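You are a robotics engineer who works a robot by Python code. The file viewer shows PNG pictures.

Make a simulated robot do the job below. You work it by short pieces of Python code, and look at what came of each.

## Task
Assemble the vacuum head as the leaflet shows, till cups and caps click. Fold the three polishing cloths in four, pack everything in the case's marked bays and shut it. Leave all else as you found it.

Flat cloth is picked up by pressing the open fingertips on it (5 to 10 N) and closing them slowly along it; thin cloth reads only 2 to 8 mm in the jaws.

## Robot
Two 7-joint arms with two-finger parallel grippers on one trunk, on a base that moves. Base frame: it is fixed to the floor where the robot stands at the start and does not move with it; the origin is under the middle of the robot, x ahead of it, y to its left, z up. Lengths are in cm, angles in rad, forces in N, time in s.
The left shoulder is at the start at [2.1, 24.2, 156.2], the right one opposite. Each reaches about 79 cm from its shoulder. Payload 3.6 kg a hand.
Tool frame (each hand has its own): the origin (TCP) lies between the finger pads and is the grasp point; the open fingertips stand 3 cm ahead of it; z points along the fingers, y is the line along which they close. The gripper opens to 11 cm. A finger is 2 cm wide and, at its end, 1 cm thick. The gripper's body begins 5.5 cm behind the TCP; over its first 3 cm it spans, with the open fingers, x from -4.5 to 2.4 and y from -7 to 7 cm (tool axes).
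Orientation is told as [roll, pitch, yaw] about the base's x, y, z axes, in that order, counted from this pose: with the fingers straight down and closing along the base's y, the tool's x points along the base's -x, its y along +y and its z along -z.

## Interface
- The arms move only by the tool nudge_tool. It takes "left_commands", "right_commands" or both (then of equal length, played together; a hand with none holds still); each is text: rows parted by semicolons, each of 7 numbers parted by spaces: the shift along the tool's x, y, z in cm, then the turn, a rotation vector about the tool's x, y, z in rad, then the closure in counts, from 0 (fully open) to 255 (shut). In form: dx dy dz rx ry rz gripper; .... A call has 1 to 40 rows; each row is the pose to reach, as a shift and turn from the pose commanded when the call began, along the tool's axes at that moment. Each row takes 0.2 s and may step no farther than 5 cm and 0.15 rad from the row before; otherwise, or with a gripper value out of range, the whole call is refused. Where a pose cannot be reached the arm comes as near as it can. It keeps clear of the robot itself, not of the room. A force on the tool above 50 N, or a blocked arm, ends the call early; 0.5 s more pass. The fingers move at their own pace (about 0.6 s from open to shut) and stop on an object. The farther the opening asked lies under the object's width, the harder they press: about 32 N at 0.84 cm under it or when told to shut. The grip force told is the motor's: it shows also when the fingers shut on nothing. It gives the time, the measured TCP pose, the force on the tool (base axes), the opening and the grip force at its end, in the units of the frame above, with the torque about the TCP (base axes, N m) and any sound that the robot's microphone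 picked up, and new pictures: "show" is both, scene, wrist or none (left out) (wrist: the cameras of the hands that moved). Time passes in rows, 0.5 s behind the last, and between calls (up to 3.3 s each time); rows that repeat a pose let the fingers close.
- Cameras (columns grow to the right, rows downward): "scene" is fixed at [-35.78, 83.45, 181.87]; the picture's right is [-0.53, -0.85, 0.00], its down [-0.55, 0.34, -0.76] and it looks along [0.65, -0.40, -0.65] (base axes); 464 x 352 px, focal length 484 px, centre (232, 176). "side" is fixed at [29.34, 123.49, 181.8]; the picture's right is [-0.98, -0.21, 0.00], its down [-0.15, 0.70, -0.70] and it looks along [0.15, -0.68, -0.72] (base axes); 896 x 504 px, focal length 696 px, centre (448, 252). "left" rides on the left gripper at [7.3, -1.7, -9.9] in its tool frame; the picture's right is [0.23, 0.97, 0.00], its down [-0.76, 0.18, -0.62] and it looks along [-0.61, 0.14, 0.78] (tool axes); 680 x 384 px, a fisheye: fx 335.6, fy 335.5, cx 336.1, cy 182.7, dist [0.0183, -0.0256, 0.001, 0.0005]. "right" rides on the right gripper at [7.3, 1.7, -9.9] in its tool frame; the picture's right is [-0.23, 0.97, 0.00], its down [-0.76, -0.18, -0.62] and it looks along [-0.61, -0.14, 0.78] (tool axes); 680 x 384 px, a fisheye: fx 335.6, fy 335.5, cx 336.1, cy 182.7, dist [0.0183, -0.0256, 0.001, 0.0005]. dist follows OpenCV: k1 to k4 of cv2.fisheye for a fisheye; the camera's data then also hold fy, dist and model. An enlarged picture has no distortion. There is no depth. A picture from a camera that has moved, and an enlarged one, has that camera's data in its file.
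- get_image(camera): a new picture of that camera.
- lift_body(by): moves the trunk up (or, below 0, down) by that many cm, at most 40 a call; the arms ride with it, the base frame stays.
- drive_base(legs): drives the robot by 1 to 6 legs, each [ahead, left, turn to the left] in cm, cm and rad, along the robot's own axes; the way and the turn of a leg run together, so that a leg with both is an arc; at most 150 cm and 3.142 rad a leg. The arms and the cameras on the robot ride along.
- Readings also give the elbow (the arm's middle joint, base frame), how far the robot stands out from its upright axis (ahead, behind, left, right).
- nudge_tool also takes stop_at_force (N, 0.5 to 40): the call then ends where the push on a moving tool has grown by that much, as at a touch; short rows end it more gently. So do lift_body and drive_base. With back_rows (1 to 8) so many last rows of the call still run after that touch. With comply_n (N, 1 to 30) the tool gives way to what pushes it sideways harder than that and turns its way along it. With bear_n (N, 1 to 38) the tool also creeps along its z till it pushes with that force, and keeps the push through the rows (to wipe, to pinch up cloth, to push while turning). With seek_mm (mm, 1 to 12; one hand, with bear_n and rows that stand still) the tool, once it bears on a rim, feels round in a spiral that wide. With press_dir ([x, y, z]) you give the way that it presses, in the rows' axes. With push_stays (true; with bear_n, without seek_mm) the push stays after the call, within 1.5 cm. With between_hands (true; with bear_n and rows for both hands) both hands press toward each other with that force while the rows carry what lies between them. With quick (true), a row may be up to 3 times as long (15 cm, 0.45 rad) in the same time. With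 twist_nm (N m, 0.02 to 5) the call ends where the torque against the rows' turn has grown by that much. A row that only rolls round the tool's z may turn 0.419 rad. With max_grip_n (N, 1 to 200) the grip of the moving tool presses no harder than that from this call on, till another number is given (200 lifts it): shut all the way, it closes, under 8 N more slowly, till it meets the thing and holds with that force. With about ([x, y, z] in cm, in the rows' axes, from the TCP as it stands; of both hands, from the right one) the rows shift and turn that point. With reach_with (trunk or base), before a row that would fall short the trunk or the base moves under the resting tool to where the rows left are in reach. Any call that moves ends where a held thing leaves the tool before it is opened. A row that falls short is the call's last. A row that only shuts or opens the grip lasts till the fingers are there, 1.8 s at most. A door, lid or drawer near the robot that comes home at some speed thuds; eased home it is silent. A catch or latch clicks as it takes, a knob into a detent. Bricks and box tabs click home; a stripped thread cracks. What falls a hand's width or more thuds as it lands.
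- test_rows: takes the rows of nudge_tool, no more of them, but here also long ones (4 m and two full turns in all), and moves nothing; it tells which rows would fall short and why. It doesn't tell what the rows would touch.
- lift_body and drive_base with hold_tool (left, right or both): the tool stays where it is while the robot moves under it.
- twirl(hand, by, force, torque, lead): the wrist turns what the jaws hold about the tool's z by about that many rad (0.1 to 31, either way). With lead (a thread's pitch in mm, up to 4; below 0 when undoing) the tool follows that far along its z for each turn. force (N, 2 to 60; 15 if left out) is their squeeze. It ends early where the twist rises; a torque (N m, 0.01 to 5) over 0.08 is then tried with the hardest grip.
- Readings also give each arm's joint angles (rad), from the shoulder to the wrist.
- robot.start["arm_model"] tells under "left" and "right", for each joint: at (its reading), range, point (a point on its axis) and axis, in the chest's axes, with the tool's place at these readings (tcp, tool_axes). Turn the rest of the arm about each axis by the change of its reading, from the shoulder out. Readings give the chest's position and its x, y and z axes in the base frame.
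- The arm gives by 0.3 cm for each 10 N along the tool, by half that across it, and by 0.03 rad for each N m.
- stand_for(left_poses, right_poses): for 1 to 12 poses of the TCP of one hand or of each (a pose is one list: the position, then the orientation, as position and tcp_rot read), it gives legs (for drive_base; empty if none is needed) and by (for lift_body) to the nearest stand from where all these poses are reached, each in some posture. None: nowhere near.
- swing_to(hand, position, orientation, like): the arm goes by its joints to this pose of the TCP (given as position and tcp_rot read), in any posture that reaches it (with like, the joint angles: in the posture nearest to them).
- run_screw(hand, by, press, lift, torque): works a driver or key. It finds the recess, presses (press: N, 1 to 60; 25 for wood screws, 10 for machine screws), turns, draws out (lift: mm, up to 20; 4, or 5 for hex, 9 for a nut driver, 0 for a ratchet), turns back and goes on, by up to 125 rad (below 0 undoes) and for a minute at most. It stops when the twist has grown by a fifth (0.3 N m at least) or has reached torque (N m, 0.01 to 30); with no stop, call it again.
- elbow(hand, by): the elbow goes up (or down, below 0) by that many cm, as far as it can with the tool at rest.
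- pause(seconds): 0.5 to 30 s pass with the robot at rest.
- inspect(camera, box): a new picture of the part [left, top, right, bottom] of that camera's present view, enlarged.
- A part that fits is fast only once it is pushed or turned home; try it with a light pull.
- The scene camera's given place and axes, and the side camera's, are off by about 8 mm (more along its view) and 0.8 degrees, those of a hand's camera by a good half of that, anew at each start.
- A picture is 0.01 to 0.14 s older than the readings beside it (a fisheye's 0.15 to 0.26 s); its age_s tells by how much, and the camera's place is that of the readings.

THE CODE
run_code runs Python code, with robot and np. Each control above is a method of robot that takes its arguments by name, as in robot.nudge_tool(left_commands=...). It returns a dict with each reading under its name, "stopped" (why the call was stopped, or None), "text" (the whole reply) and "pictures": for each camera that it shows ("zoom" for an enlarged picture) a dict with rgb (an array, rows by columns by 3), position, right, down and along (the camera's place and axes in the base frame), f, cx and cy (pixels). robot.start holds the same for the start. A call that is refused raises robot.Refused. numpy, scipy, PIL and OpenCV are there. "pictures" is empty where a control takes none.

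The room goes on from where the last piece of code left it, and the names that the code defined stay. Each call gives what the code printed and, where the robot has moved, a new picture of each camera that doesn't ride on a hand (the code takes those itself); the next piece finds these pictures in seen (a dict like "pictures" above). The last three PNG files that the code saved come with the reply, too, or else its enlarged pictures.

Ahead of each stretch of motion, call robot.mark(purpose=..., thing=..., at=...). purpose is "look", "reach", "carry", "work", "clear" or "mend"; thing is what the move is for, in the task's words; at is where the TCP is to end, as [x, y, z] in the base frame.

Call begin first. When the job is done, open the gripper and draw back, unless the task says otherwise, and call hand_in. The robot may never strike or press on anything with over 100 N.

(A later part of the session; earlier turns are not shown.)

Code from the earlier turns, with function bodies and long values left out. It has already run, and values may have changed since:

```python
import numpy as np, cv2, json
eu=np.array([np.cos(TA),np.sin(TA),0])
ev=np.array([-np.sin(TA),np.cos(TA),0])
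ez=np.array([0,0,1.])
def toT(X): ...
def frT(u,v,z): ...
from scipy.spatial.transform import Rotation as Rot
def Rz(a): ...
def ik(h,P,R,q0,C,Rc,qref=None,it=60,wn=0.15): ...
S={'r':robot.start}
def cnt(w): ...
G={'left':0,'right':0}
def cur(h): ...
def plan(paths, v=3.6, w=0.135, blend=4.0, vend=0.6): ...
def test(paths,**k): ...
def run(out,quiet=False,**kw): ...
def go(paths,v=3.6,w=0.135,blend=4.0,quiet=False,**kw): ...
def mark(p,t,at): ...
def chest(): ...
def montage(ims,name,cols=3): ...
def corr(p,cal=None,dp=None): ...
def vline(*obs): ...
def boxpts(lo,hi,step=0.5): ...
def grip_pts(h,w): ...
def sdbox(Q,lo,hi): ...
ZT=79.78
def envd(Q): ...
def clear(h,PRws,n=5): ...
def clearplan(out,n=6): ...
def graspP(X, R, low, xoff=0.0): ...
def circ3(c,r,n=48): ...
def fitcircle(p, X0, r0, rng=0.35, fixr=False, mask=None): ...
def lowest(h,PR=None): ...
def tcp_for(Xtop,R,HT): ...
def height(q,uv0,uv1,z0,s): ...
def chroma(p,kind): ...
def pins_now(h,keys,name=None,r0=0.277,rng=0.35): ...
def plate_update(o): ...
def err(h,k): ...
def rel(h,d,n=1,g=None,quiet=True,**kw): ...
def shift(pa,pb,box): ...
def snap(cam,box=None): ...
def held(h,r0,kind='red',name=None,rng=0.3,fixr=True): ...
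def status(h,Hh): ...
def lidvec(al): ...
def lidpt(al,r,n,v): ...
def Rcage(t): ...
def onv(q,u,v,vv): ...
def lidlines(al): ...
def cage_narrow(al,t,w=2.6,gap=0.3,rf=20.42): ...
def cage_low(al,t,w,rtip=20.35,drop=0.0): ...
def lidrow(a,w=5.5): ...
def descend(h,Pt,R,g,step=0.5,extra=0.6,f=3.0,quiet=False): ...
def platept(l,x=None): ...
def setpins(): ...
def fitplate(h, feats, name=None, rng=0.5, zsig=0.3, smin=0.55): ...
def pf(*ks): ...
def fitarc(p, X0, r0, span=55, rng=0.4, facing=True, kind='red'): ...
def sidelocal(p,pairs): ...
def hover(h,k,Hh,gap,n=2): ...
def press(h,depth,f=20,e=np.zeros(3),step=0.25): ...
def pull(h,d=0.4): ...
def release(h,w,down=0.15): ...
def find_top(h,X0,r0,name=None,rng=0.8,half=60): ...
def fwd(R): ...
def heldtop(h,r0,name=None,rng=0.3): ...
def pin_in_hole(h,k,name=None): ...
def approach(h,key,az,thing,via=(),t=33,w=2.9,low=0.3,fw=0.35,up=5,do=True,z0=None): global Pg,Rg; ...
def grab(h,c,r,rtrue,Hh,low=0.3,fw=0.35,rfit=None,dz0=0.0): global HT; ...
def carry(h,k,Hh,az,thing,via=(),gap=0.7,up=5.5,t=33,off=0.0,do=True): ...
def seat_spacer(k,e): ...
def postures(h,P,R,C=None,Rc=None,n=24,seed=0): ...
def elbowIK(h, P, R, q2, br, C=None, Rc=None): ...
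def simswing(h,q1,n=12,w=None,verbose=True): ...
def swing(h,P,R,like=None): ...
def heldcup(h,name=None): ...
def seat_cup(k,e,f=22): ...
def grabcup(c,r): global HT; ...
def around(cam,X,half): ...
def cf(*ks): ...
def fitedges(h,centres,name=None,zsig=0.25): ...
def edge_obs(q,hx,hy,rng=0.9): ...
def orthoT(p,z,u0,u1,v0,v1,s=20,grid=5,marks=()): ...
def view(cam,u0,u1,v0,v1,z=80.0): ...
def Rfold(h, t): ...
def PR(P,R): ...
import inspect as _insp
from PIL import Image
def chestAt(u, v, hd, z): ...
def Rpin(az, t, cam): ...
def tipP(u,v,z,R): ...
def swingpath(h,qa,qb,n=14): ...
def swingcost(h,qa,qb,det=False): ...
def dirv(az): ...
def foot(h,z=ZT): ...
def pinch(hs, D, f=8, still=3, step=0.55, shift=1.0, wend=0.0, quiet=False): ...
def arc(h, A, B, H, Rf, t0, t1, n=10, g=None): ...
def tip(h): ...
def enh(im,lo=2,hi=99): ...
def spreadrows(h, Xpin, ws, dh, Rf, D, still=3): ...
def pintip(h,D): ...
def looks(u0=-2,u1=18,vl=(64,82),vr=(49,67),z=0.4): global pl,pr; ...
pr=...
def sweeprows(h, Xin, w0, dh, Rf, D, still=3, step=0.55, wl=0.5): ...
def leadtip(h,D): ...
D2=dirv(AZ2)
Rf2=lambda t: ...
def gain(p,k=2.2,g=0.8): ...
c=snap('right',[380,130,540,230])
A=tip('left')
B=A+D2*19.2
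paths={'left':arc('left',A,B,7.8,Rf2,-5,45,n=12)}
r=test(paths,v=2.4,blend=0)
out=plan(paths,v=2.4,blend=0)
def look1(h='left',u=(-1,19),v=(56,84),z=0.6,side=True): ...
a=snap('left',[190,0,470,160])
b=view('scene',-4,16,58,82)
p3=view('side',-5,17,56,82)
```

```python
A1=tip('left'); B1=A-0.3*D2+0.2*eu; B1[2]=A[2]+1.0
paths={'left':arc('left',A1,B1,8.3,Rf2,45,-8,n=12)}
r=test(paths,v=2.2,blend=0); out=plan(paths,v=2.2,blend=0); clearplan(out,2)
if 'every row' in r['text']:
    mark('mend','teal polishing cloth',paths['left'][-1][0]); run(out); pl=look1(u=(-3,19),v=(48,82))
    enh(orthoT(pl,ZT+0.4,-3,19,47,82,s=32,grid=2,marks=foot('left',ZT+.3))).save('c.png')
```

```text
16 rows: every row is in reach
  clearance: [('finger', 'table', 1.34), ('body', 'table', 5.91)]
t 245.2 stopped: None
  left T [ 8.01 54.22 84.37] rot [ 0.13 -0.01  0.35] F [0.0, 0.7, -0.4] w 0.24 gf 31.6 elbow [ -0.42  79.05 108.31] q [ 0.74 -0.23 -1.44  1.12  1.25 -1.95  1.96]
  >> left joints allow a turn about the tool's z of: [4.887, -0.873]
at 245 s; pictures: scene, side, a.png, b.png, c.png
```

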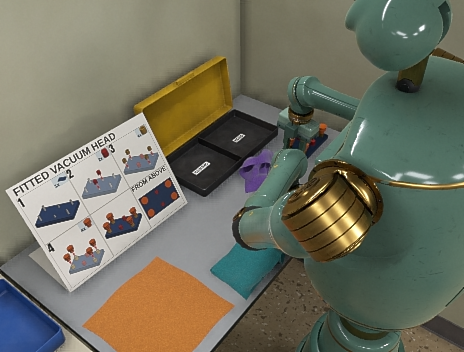

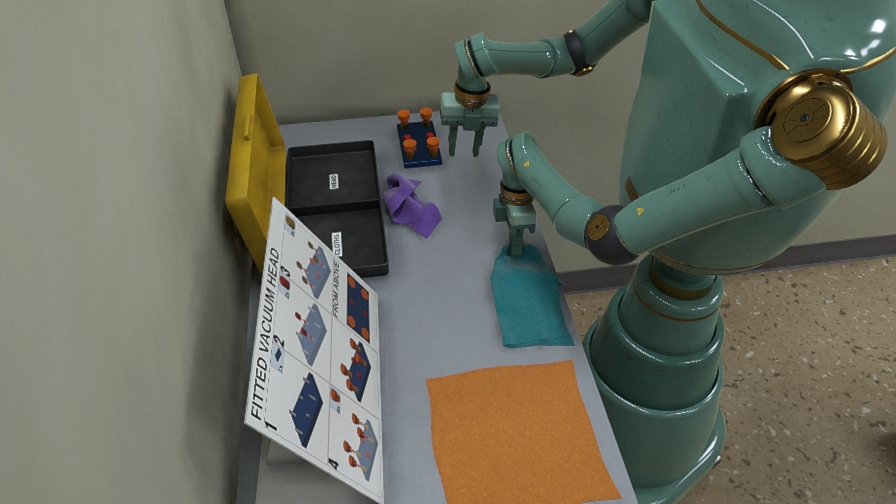

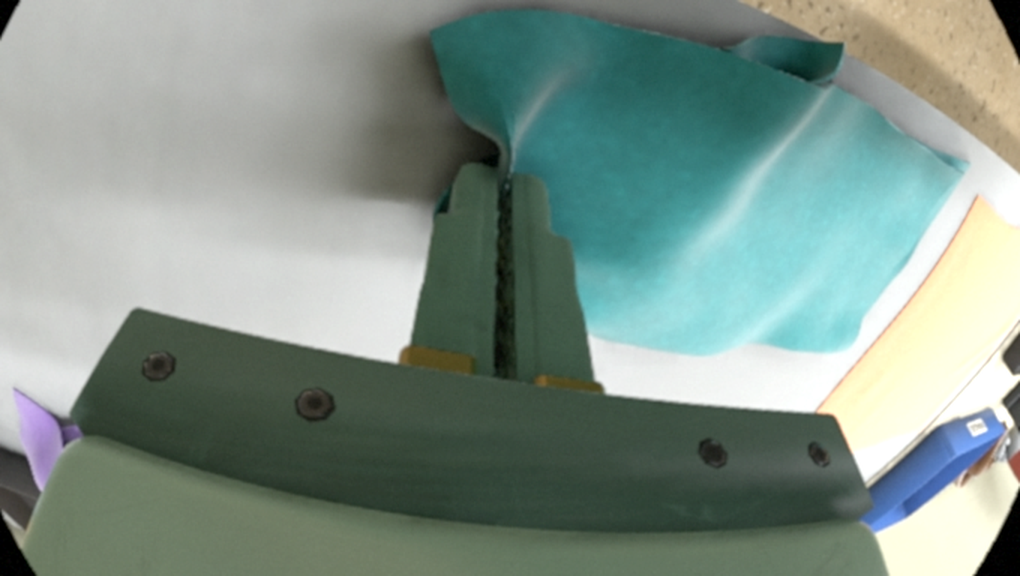

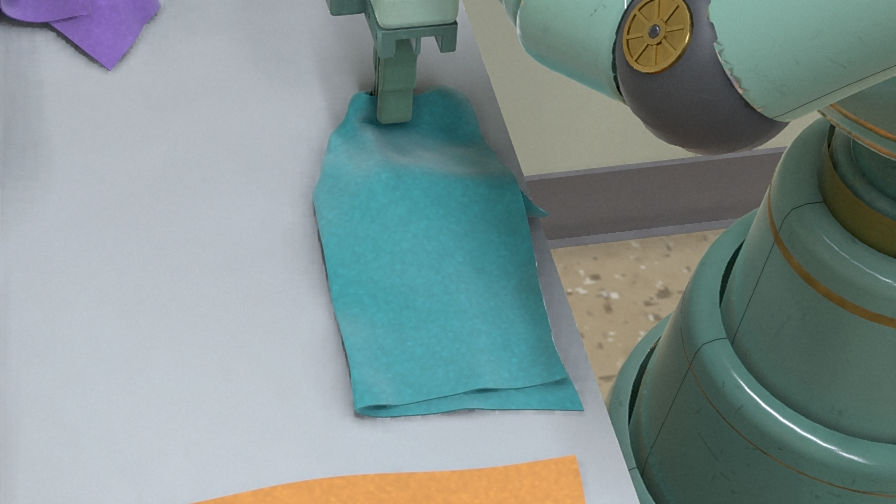

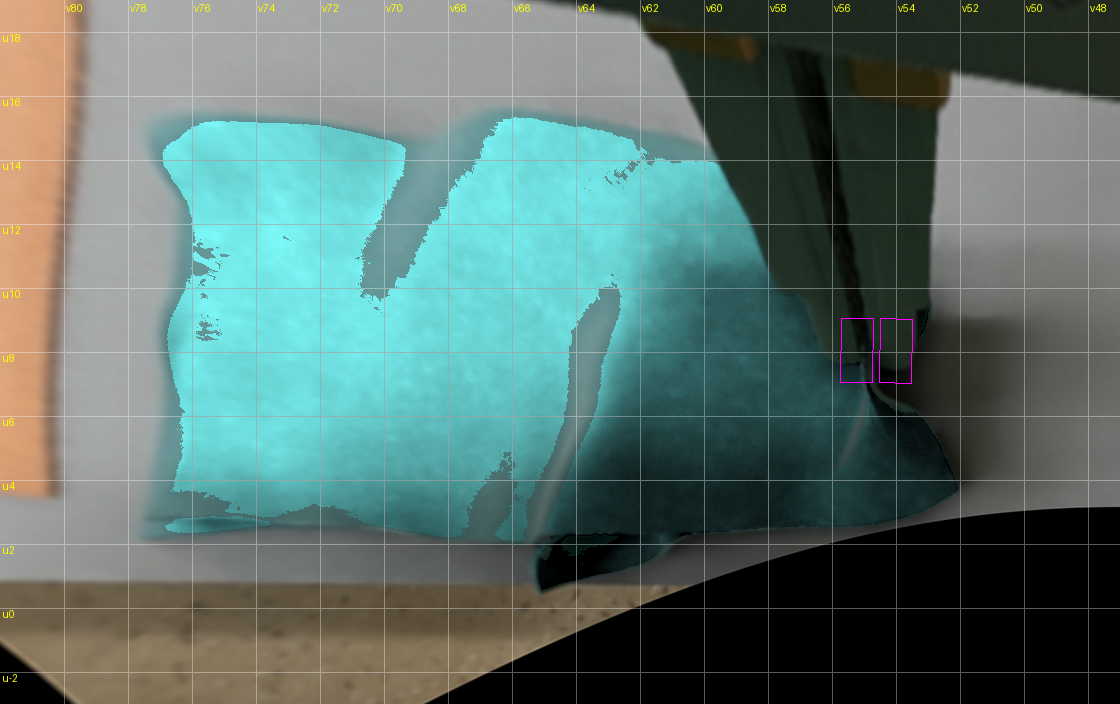

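```python
def Ry(a): return Rot.from_rotvec([0,a,0]).as_matrix()
def pairR(az,t,cam,lam): return Rpin(az,t,cam)@Ry(-np.radians(lam))
def pair(Xc,az,t,s,lam,cams={'left':1,'right':-1},dz={'left':0,'right':0}):
    l=np.cross(ez,dirv(az)); o={}
    for h,c in cams.items():
        R=pairR(az,t,c,lam); o[h]=(Xc+c*l*s/2+dz[h]*ez-3*R[:,2],R)
    return o
def pairpath(keys,g=None):
    o={'left':[],'right':[]}
    for k in keys:
        for h in o: o[h].append((*k[h],g))
    return o
DZ={'left':0.4,'right':0.1}
Pl,Rl=cur('left'); Pr,Rr=cur('right')
for lam in (6,10,14):
    K1=pair(frT(8.5,73.3,ZT+6),90,0,11,lam,dz=DZ); K2=pair(frT(8.5,73.3,ZT+1.8),90,0,8.8,lam,dz=DZ)
    paths={'left':[(Pl+1.0*ez,Rl,cnt(3)),(Pl+5*ez,Rl,cnt(4.5)),(K1['left'][0]+ez,K1['left'][1],None),(*K1['left'],None),(*K2['left'],None)],
       'right':[(Pr+1*ev,Rr,None),(Pr+4*ev,Rr,cnt(4.5)),(frT(19,58,93),Rz(np.radians(60))@Rr,None),(*K1['right'],None),(*K2['right'],None)]}
    print(lam); r=test(paths,blend=3)
clearplan(plan(paths,blend=3),2)
```

```text
6
17 rows: every row is in reach
10
17 rows: every row is in reach
14
17 rows: every row is in reach
  clearance: [('finger', 'table', 1.96), ('body', 'table', 9.87)]
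  clearance: [('finger', 'table', 1.66), ('finger', 'purple', 7.76)]
at 245 s; pictures: scene, side
```

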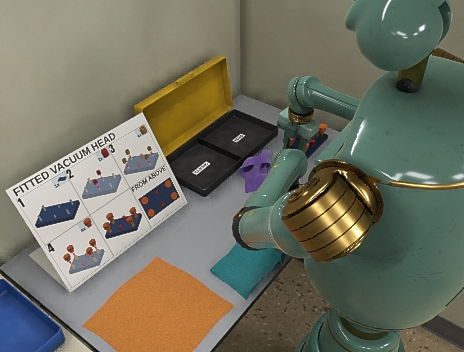

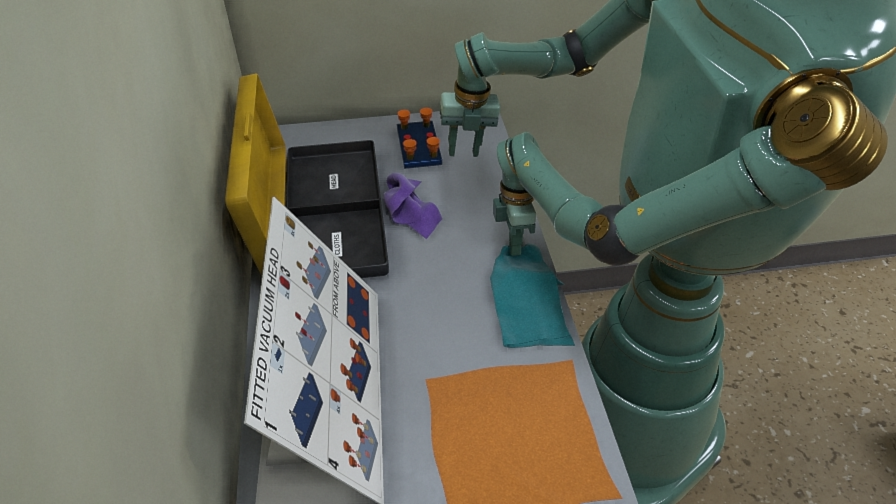

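```python
from scipy.spatial import cKDTree
def segd(a,b,c,d):
    s=np.linspace(0,1,25)[:,None]; return cKDTree(a+(b-a)*s).query(c+(d-c)*s)[0].min()
def hh(out,arms=True):
    best=(99,); ba=(99,); C,Rc=chest(); q={h:np.array(S['r'][h+'_joint angles']) for h in out}
    for i in range(len(out['left'])):
        X={};A={}
        for h in('left','right'):
            P,R,g=out[h][i]; X[h]=np.vstack(list(grip_pts(h,11*(1-g/255)).values()))@R.T+P
            if arms: q[h],e,A[h]=ik(h,P,R,q[h],C,Rc,it=25)
        d=cKDTree(X['left']).query(X['right'])[0].min(); best=min(best,(round(float(d),2),i))
        if arms:
            for a,b in(('left','right'),('right','left')):
                s=np.linspace(0,1,20)[:,None]; F=A[a][3]+(A[a][5]-A[a][3])*s
                ba=min(ba,(round(float(min(cKDTree(X[b]).query(F)[0].min()-5,segd(A[a][3],A[a][5],A[b][3],A[b][5])-10)),2),i))
    print('  hand-hand gap',best,'forearm gap',ba); return best[0],ba[0]
LAM=8
K1=pair(frT(8.5,73.3,ZT+6),90,0,11,LAM,dz=DZ); K2=pair(frT(8.5,73.3,ZT+2.0),90,0,8.8,LAM,dz=DZ)
paths={'left':[(Pl+0.8*ez,Rl,cnt(3.2)),(Pl+5*ez,Rl,cnt(4.5)),(frT(4,68,90.5),K1['left'][1],None),(*K1['left'],None),(*K2['left'],None)],
   'right':[(Pr+0.3*ev,Rr,None),(Pr+3*ev,Rr,cnt(4.5)),(frT(20,57,93),Rz(np.radians(60))@Rr,None),(*K1['right'],None),(*K2['right'],None)]}
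r=test(paths,blend=3); out=plan(paths,blend=3); g=hh(out)
if 'every row' in r['text'] and min(g)>1.5:
    mark('mend','teal polishing cloth',K2['left'][0]); run(out)
    looks(u0=-2,u1=18,vl=(50,82),vr=(50,82))
    Image.open('c.png').resize((1600,500),Image.LANCZOS).save('c.png')
```

```text
17 rows: every row is in reach
  hand-hand gap (2.69, 16) forearm gap (2.04, 16)
t 249.2 stopped: None
  left T [ 3.75 73.32 85.17] rot [ 0.01 -0.13  0.37] F [0.0, 0.5, 0.0] w 4.49 gf 0.1 elbow [ -4.74 101.46 106.49] q [ 0.58  0.5  -1.43  1.99  1.06 -1.89  2.02]
  right T [13.18 73.28 84.82] rot [ 0.01 -0.14 -2.77] F [-0.1, -0.1, -0.1] w 4.52 gf 0.1 elbow [ -0.96  50.08 107.7 ] q [ 0.67 -0.23 -1.05  1.    1.18 -1.96 -1.51]
  >> left joints allow a turn about the tool's z of: [5.585, -1.745]
  >> right joints allow a turn about the tool's z of: [0.175, -1.396]
at 249 s; pictures: scene, side, a.png, c.png
```

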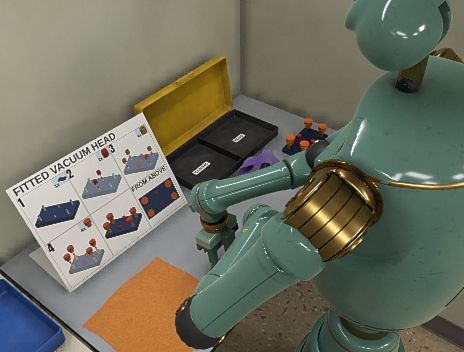

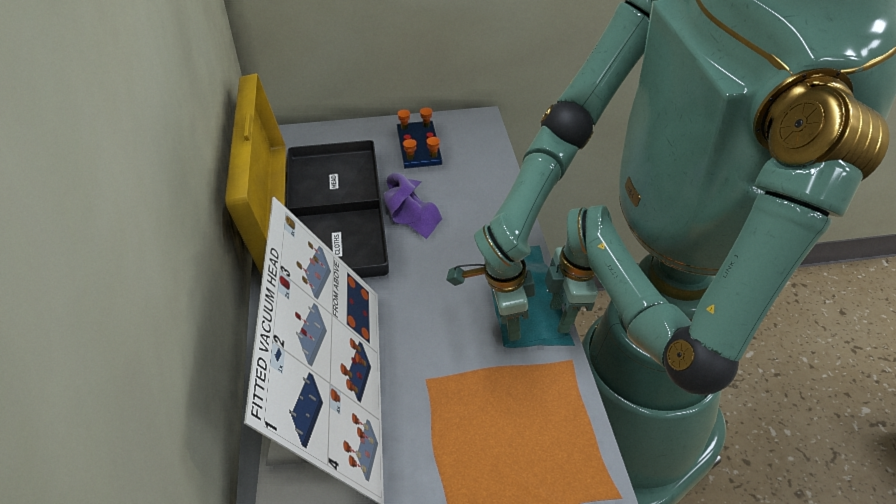

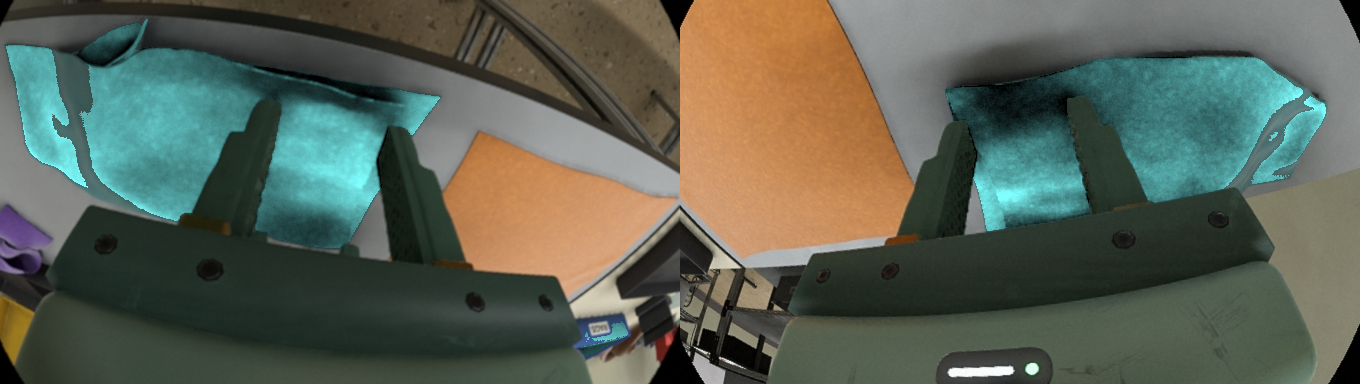

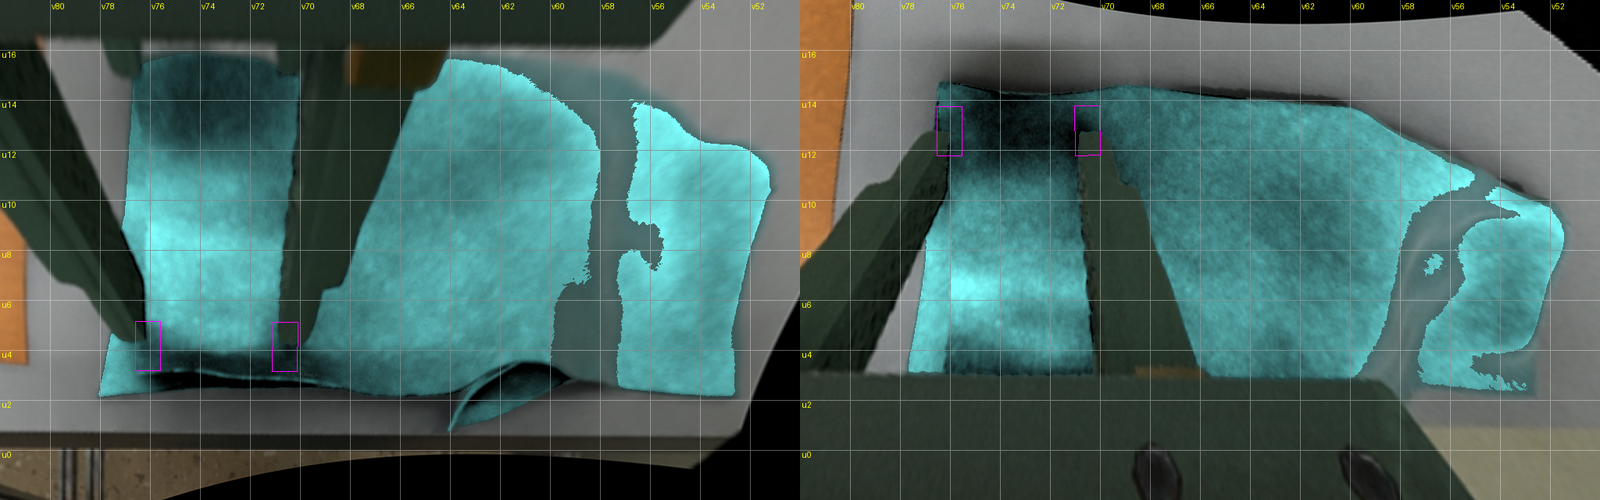

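```python
def pinch(hs,D,f=8,still=3,step=0.55,shift=1.0,quiet=False):
    out={}
    n=int(np.ceil((max(S['r'][h+'_grip_width'] for h in hs)-1.2)/step))
    for h in hs:
        P,R=cur(h); w0=S['r'][h+'_grip_width']; ws=list(np.linspace(w0,1.2,n+1))+[0.5]
        rows=[(P,R,G[h])]*(still if shift else still-1)
        for i in range(1,len(ws)): rows.append((P+D[h]*shift*(w0-ws[i])/2,R,cnt(ws[i-1]) if i>1 else G[h]))
        rows+=[(rows[-1][0],R,255)]*3
        out[h]=rows
    return run(out,quiet,bear_n=f)
K3=pair(frT(8.65,72.4,ZT+0.75),90,0,8.4,LAM,dz=DZ)
paths=pairpath([K3]); hh(plan(paths,v=1.0))
mark('mend','teal polishing cloth',K3['left'][0]); go(paths,v=1.0,quiet=True)
r=pinch(('left','right'),{'left':-ev,'right':-ev},f=9)
def zooms(box=(250,40,430,170),k=2.0):
    a=snap('left',list(box)); b=snap('right',list(box)); montage([gain(a,k),gain(b,k)],'b.png',2)
looks(u0=-2,u1=18,vl=(50,82),vr=(50,82)); zooms()
import os; os.remove('c.png')
```

```text
hand-hand gap (2.29, 2) forearm gap (1.73, 0)
t 258.0 stopped: None
  left T [ 4.14 70.38 83.47] rot [-0.   -0.15  0.37] F [1.9, 1.4, 7.5] w 0.85 gf 29.9 elbow [ -4.7   98.55 105.28] q [ 0.56  0.41 -1.44  1.88  0.99 -1.85  2.  ]
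  right T [13.16 70.59 83.06] rot [-0.01 -0.14 -2.77] F [-1.4, -0.6, 11.4] w 0.44 gf 3.8 elbow [ -1.43  47.57 106.48] q [ 0.64 -0.14 -1.04  1.07  1.17 -1.92 -1.56]
  >> left joints allow a turn about the tool's z of: [5.585, -1.745]
  >> right joints allow a turn about the tool's z of: [1.047, -1.396]
at 258 s; pictures: scene, side, a.png, b.png
```

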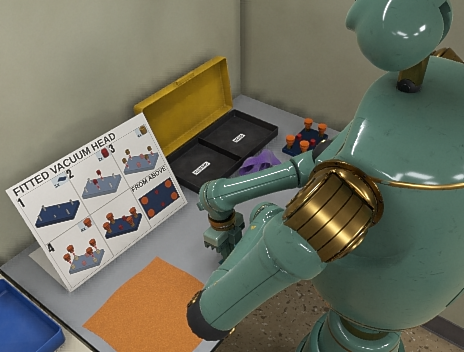

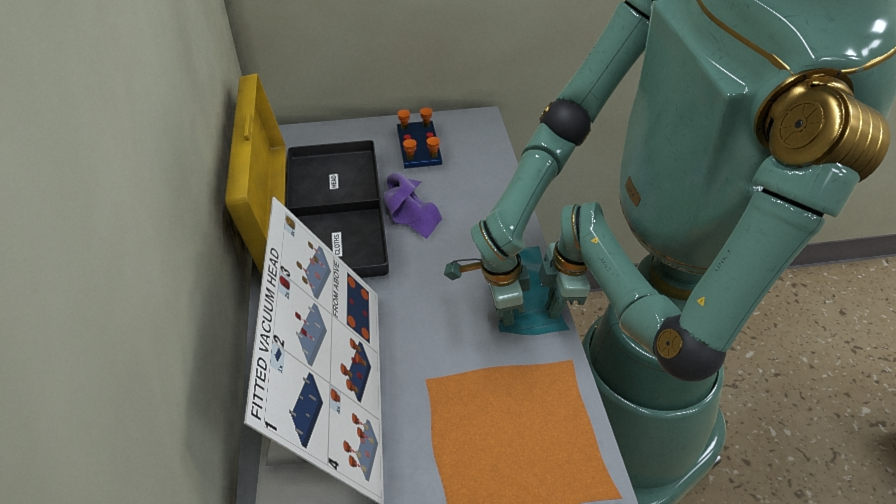

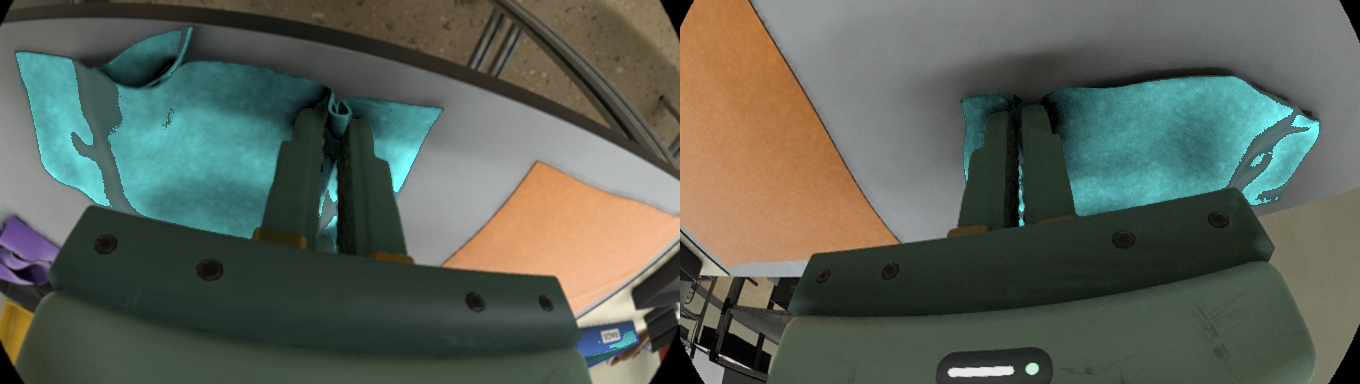

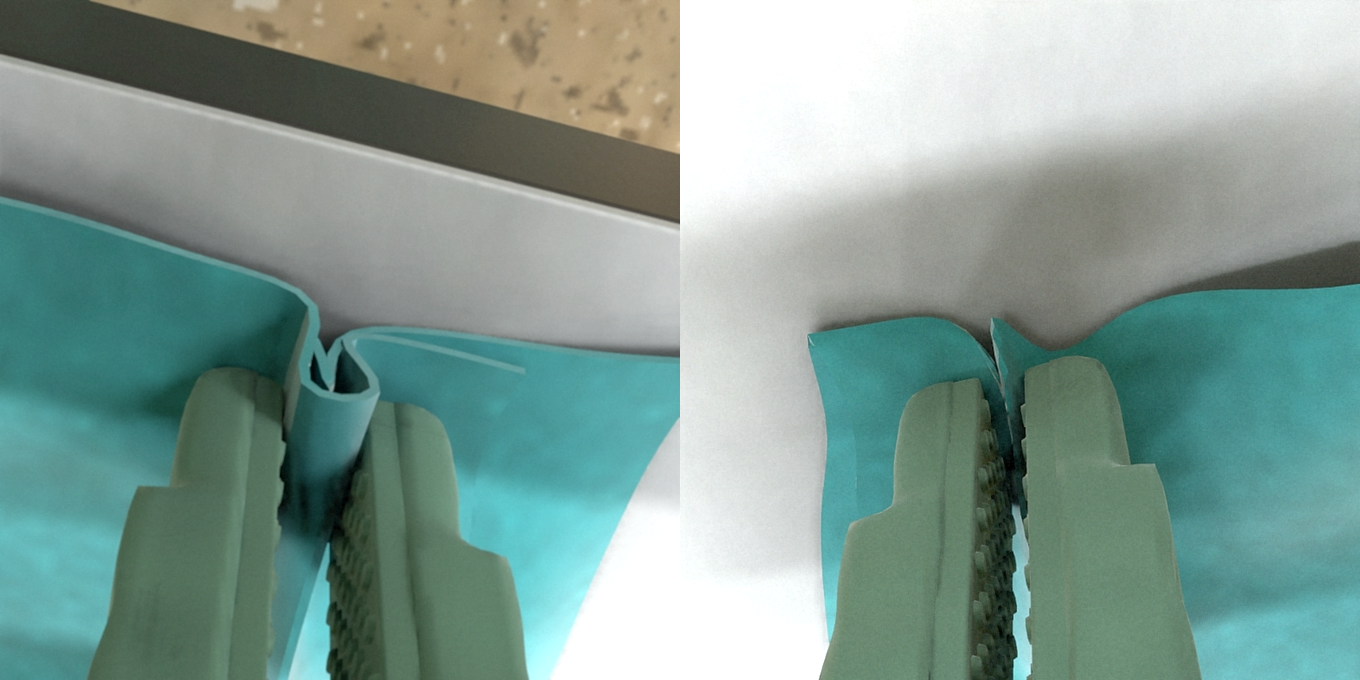

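```python
a=snap('left',[312,82,376,146]); b=snap('right',[300,80,364,144]); montage([gain(a,1.8),gain(b,2.0)],'a.png',2)
c=around('side',frT(8.5,70.5,81),45); gain(c,1.4).save('b.png')
```

```text
at 258 s; pictures: a.png, b.png
```

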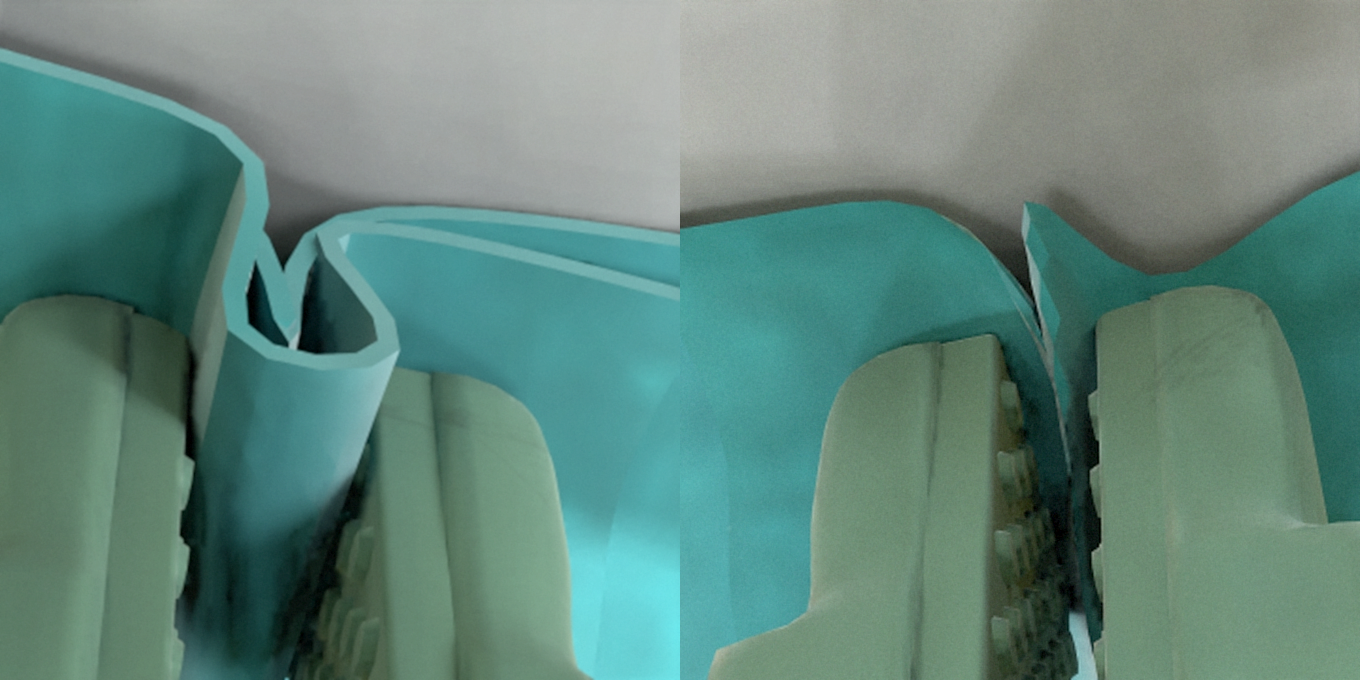

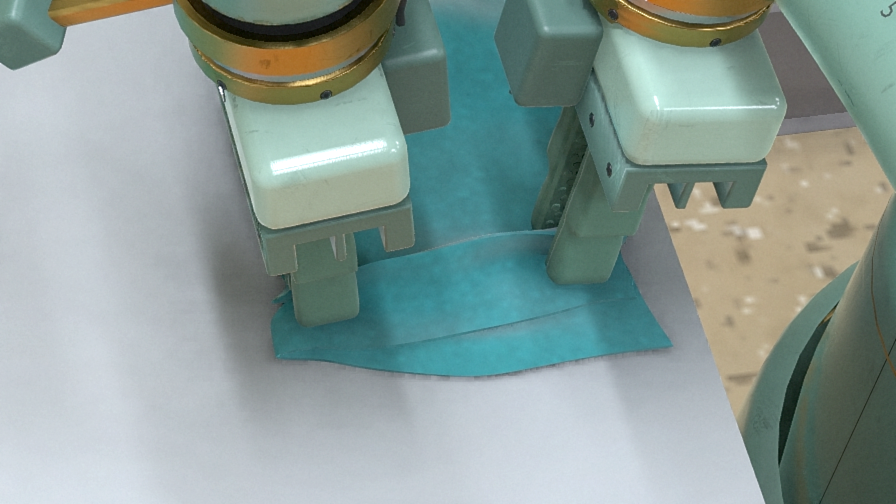

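```python
def both(d,n=None,v=2.2,**kw):
    return go({h:[(cur(h)[0]+np.array(x),None,None) for x in (d if isinstance(d,list) else [d])] for h in('left','right')},v=v,**kw)
print(tip('left')[2],tip('right')[2])
mark('mend','teal polishing cloth',cur('left')[0]+7*ez-4*ev)
both([2*ez-0.3*ev,7*ez-4.5*ev+0.5*eu],blend=2)
def wide(k=1.5,name='a.png'):
    global pl,pr
    pl=corr(snap('left')); pr=corr(snap('right')); montage([gain(pl,k),gain(pr,k)],name,2)
wide(); zooms(); c=view('side',0,17,50,80); gain(c,1.3).save('c.png')
```

```text
80.50326366907454 80.08950054252375
t 259.7 stopped: None
  left T [ 4.67 65.9  90.07] rot [-0.   -0.14  0.38] F [0.2, 0.6, -0.6] w 0.78 gf 28.5 elbow [ -2.35  94.41 105.49] q [ 0.63  0.27 -1.38  1.95  1.24 -2.19  2.23]
  right T [13.66 65.91 89.7 ] rot [-0.01 -0.14 -2.77] F [0.3, -0.1, -0.2] w 0.24 gf 32.1 elbow [ -0.93  42.67 105.92] q [ 0.63  0.01 -0.97  1.43  1.44 -2.3  -1.3 ]
  >> left joints allow a turn about the tool's z of: [5.411, -1.222]
  >> right joints allow a turn about the tool's z of: [2.618, -1.571]
at 260 s; pictures: scene, side, a.png, b.png, c.png
```

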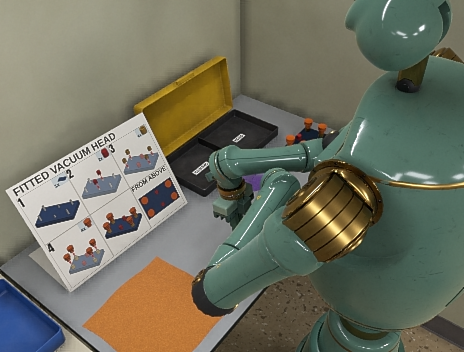

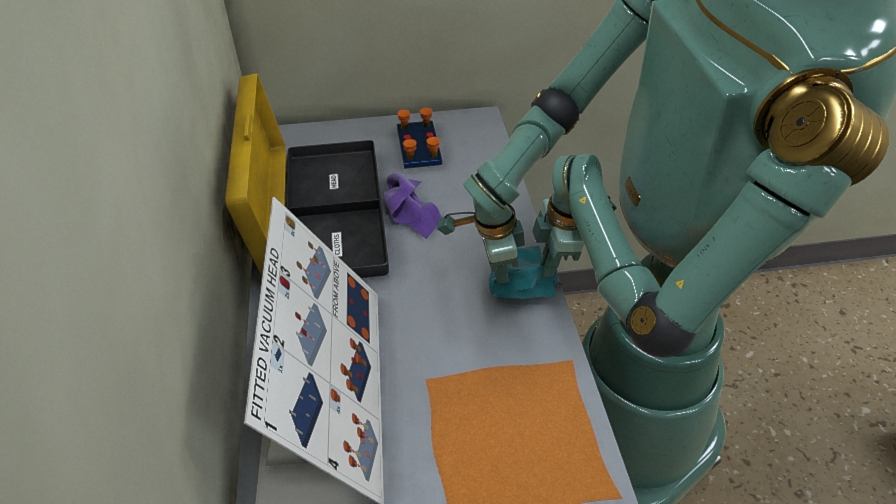

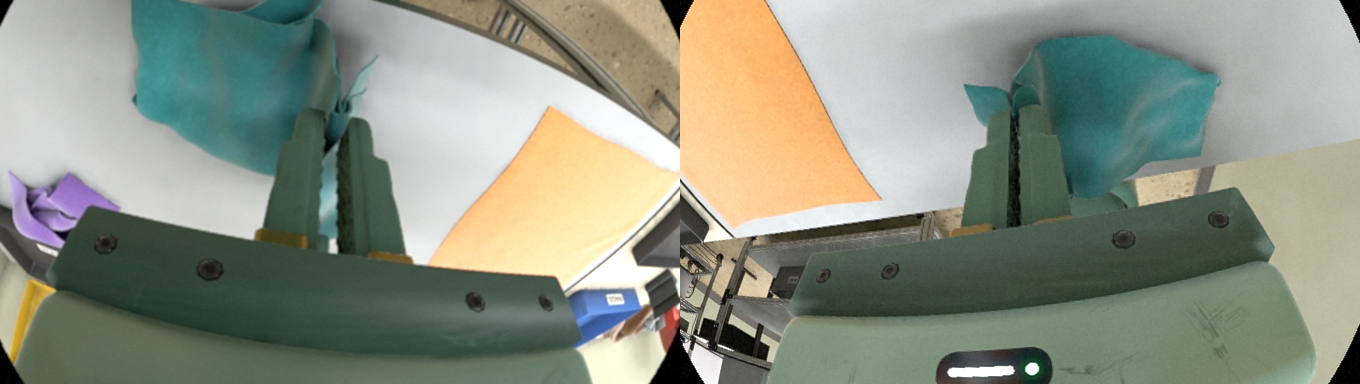

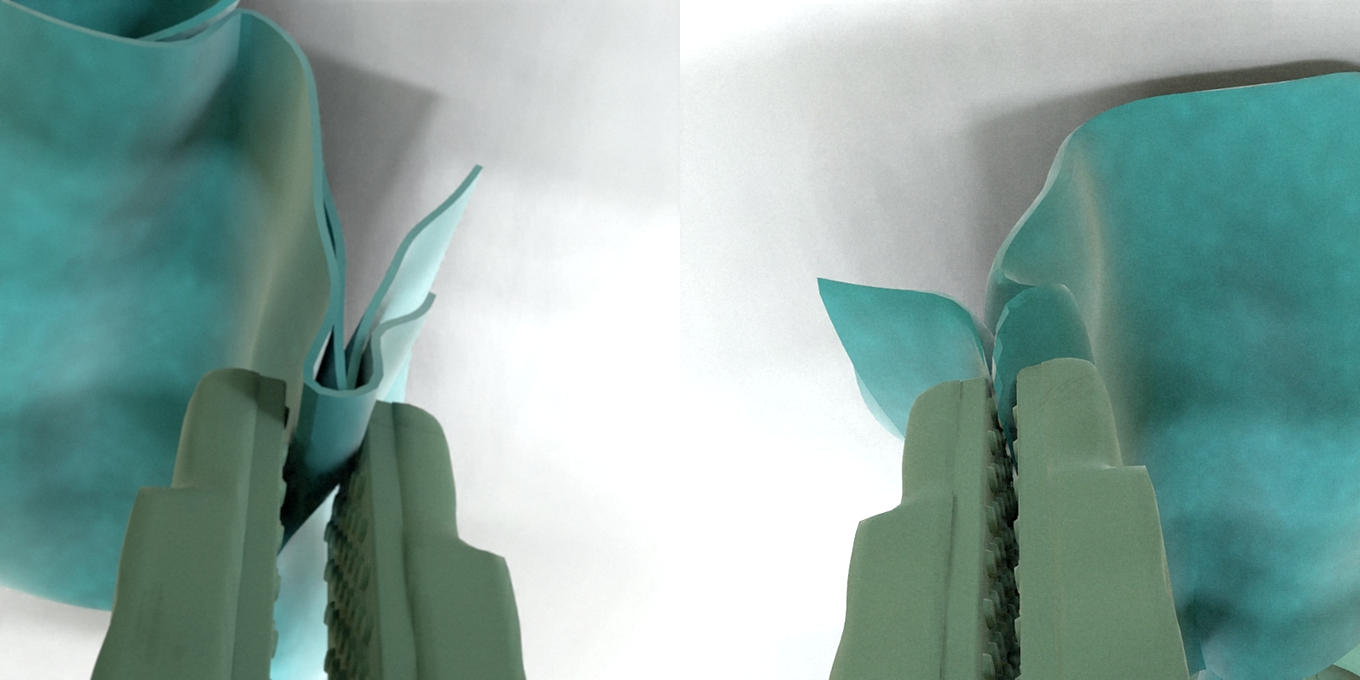

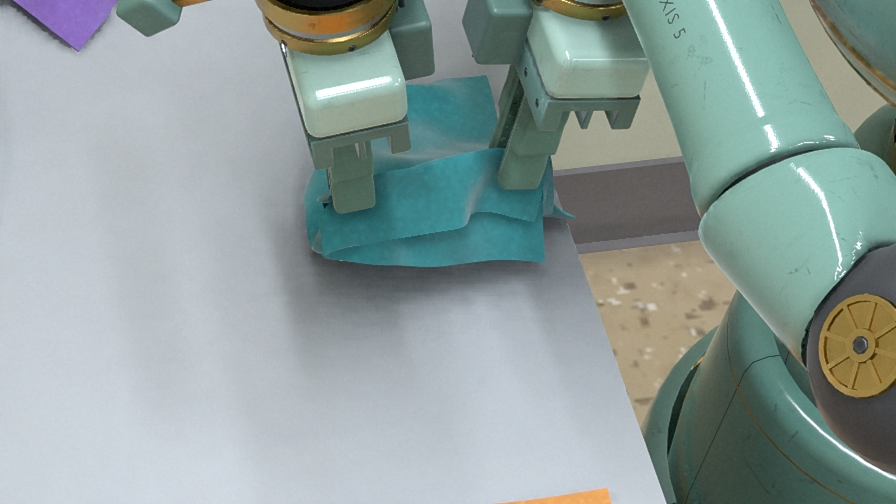

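```python
d=[7.5*ez-6*ev+2.5*eu,15*ez-10.5*ev+5.5*eu]
paths={h:[(cur(h)[0]+x,None,None) for x in d] for h in('left','right')}
r=test(paths,v=2.6); g=hh(plan(paths,v=2.6))
if 'every row' in r['text'] and g[1]>0.5:
    mark('mend','teal polishing cloth',paths['left'][-1][0]); go(paths,v=2.6)
    wide(); c=around('side',frT(14,55,91),75); gain(c,1.3).save('b.png'); c=around('scene',frT(14,55,91),55); gain(c,1.3).save('c.png')
```

```text
9 rows: every row is in reach
  hand-hand gap (2.1, 0) forearm gap (1.67, 0)
t 262.0 stopped: None
  left T [ 10.23  55.36 105.09] rot [-0.01 -0.14  0.37] F [0.4, 0.4, -0.7] w 0.78 gf 29.0 elbow [  8.04  83.62 117.11] q [ 1.13 -0.08 -1.37  1.72  1.84 -2.38  2.53]
  right T [ 19.1   55.45 104.73] rot [-0.01 -0.14 -2.77] F [0.5, 0.1, -0.1] w 0.24 gf 32.5 elbow [  6.98  31.08 117.21] q [ 1.09  0.39 -1.1   1.69  2.15 -2.42 -1.06]
  >> left joints allow a turn about the tool's z of: [5.76, -0.524]
  >> right joints allow a turn about the tool's z of: [4.887, -2.094]
at 263 s; pictures: scene, side, a.png, b.png, c.png
```

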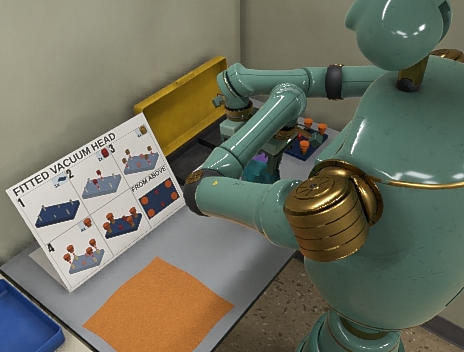

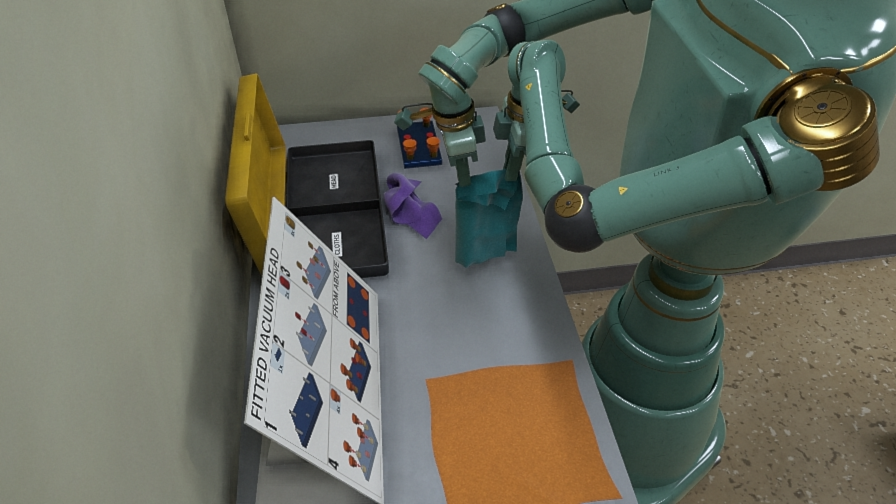

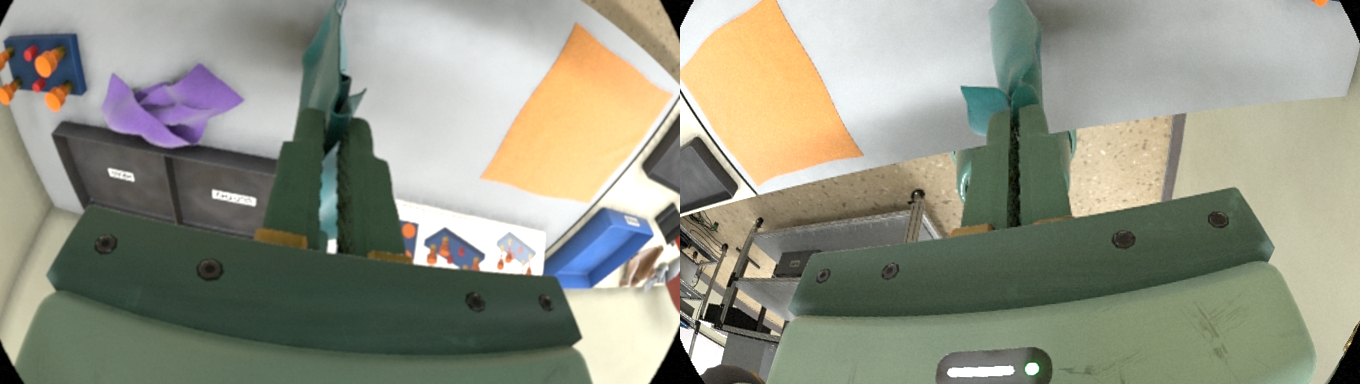

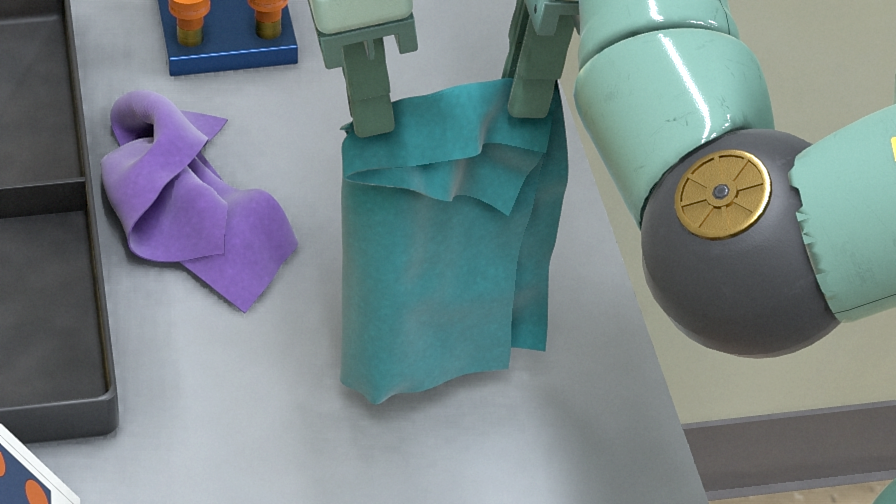

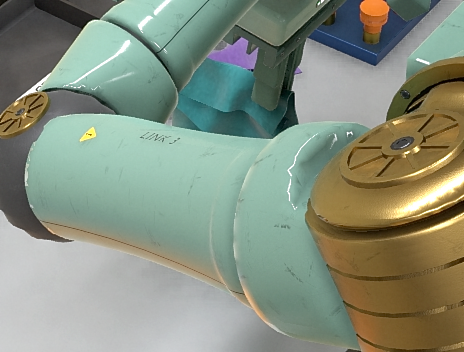

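```python
a=snap('left',[270,0,400,140]); b=snap('right',[270,0,400,140]); montage([gain(a,1.8),gain(b,2.0)],'a.png',2)
c=around('side',frT(13,55,97),36); gain(c,1.5).save('b.png')
```

```text
at 263 s; pictures: a.png, b.png
```

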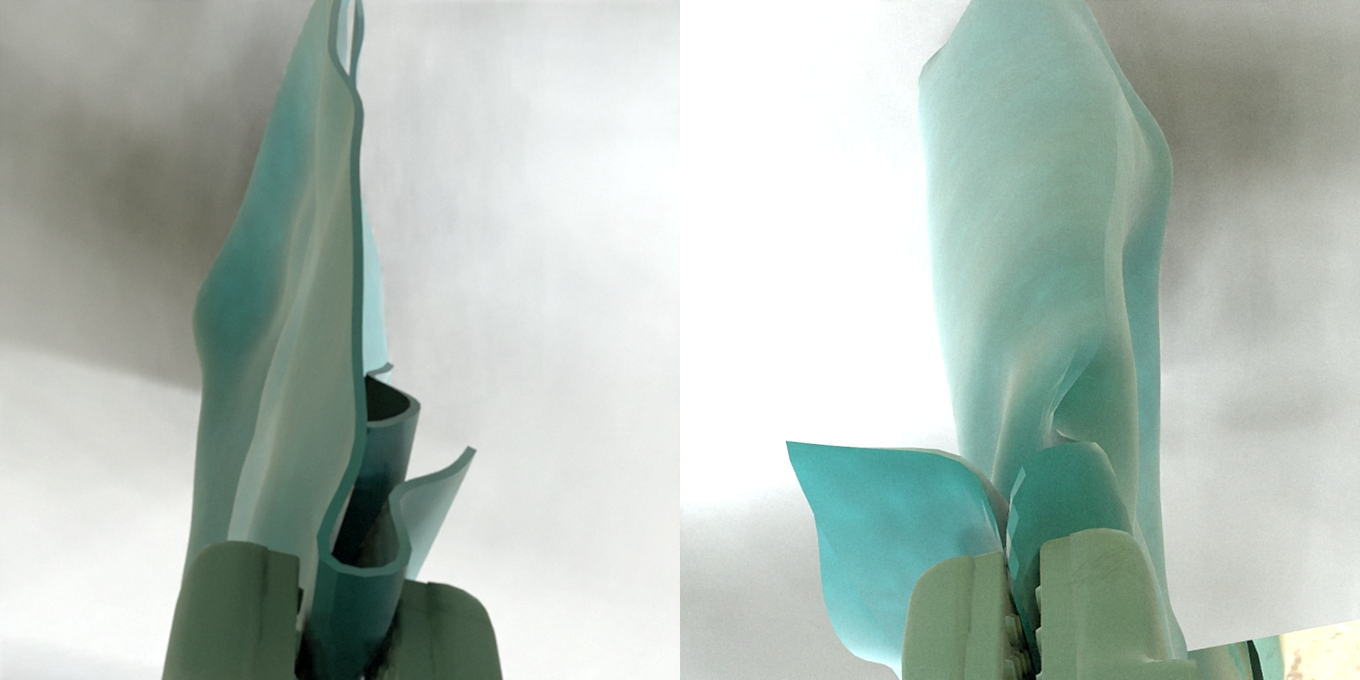

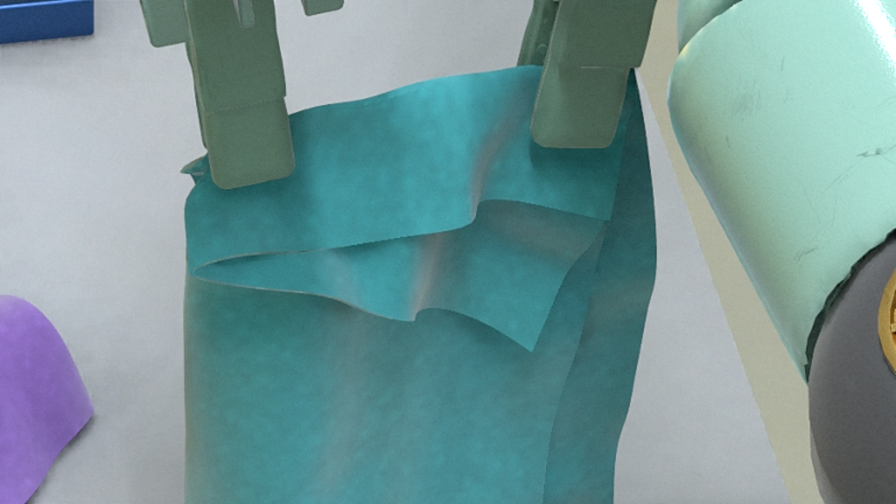

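```python
c=around('side',frT(14,55,91),75); c=corr(c)
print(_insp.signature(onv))
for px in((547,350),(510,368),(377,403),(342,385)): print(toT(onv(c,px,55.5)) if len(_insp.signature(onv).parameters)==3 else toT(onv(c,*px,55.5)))
print(toT(tip('left')),toT(tip('right')))
```

```text
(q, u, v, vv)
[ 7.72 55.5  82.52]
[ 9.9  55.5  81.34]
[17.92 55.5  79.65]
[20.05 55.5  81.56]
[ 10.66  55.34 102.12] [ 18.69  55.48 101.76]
at 263 s; pictures: 579_zoom.png
```

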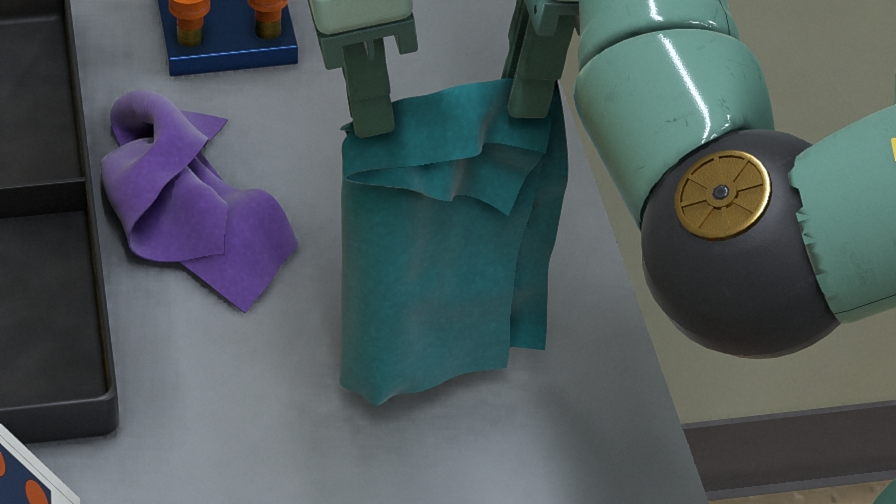

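```python
keys=[pair(frT(14.7,v,ZT+h),90,0,8.3,LAM,dz=DZ) for v,h in((50.0,21.5),(53.5,18.6),(60.3,13.6),(72.8,1.2))]
paths=pairpath(keys)
r=test(paths,v=2.2,blend=1.5); g=hh(plan(paths,v=2.2,blend=1.5))
if 'every row' in r['text'] and g[1]>0.5:
    mark('mend','teal polishing cloth',paths['left'][-1][0]); go(paths,v=2.2,blend=1.5)
    wide(); c=view('side',5,24,50,81); gain(c,1.3).save('b.png')
```

```text
18 rows: every row is in reach
  hand-hand gap (2.0, 0) forearm gap (0.64, 17)
t 267.6 stopped: None
  left T [10.13 72.9  84.35] rot [ 0.01 -0.14  0.37] F [1.1, 0.6, -0.3] w 0.82 gf 28.5 elbow [ -1.96  99.83 107.7 ] q [ 0.68  0.45 -1.4   1.79  1.09 -1.76  1.86]
  right T [19.28 72.74 83.97] rot [ 0.   -0.14 -2.77] F [-0.8, -0.7, 0.5] w 0.24 gf 31.8 elbow [  2.69  53.92 113.41] q [ 0.9  -0.35 -1.13  0.5   1.25 -1.64 -1.83]
  >> left joints allow a turn about the tool's z of: [5.236, -1.745]
  >> right joints allow a turn about the tool's z of: [1.396, -1.222]
at 268 s; pictures: scene, side, a.png, b.png
```

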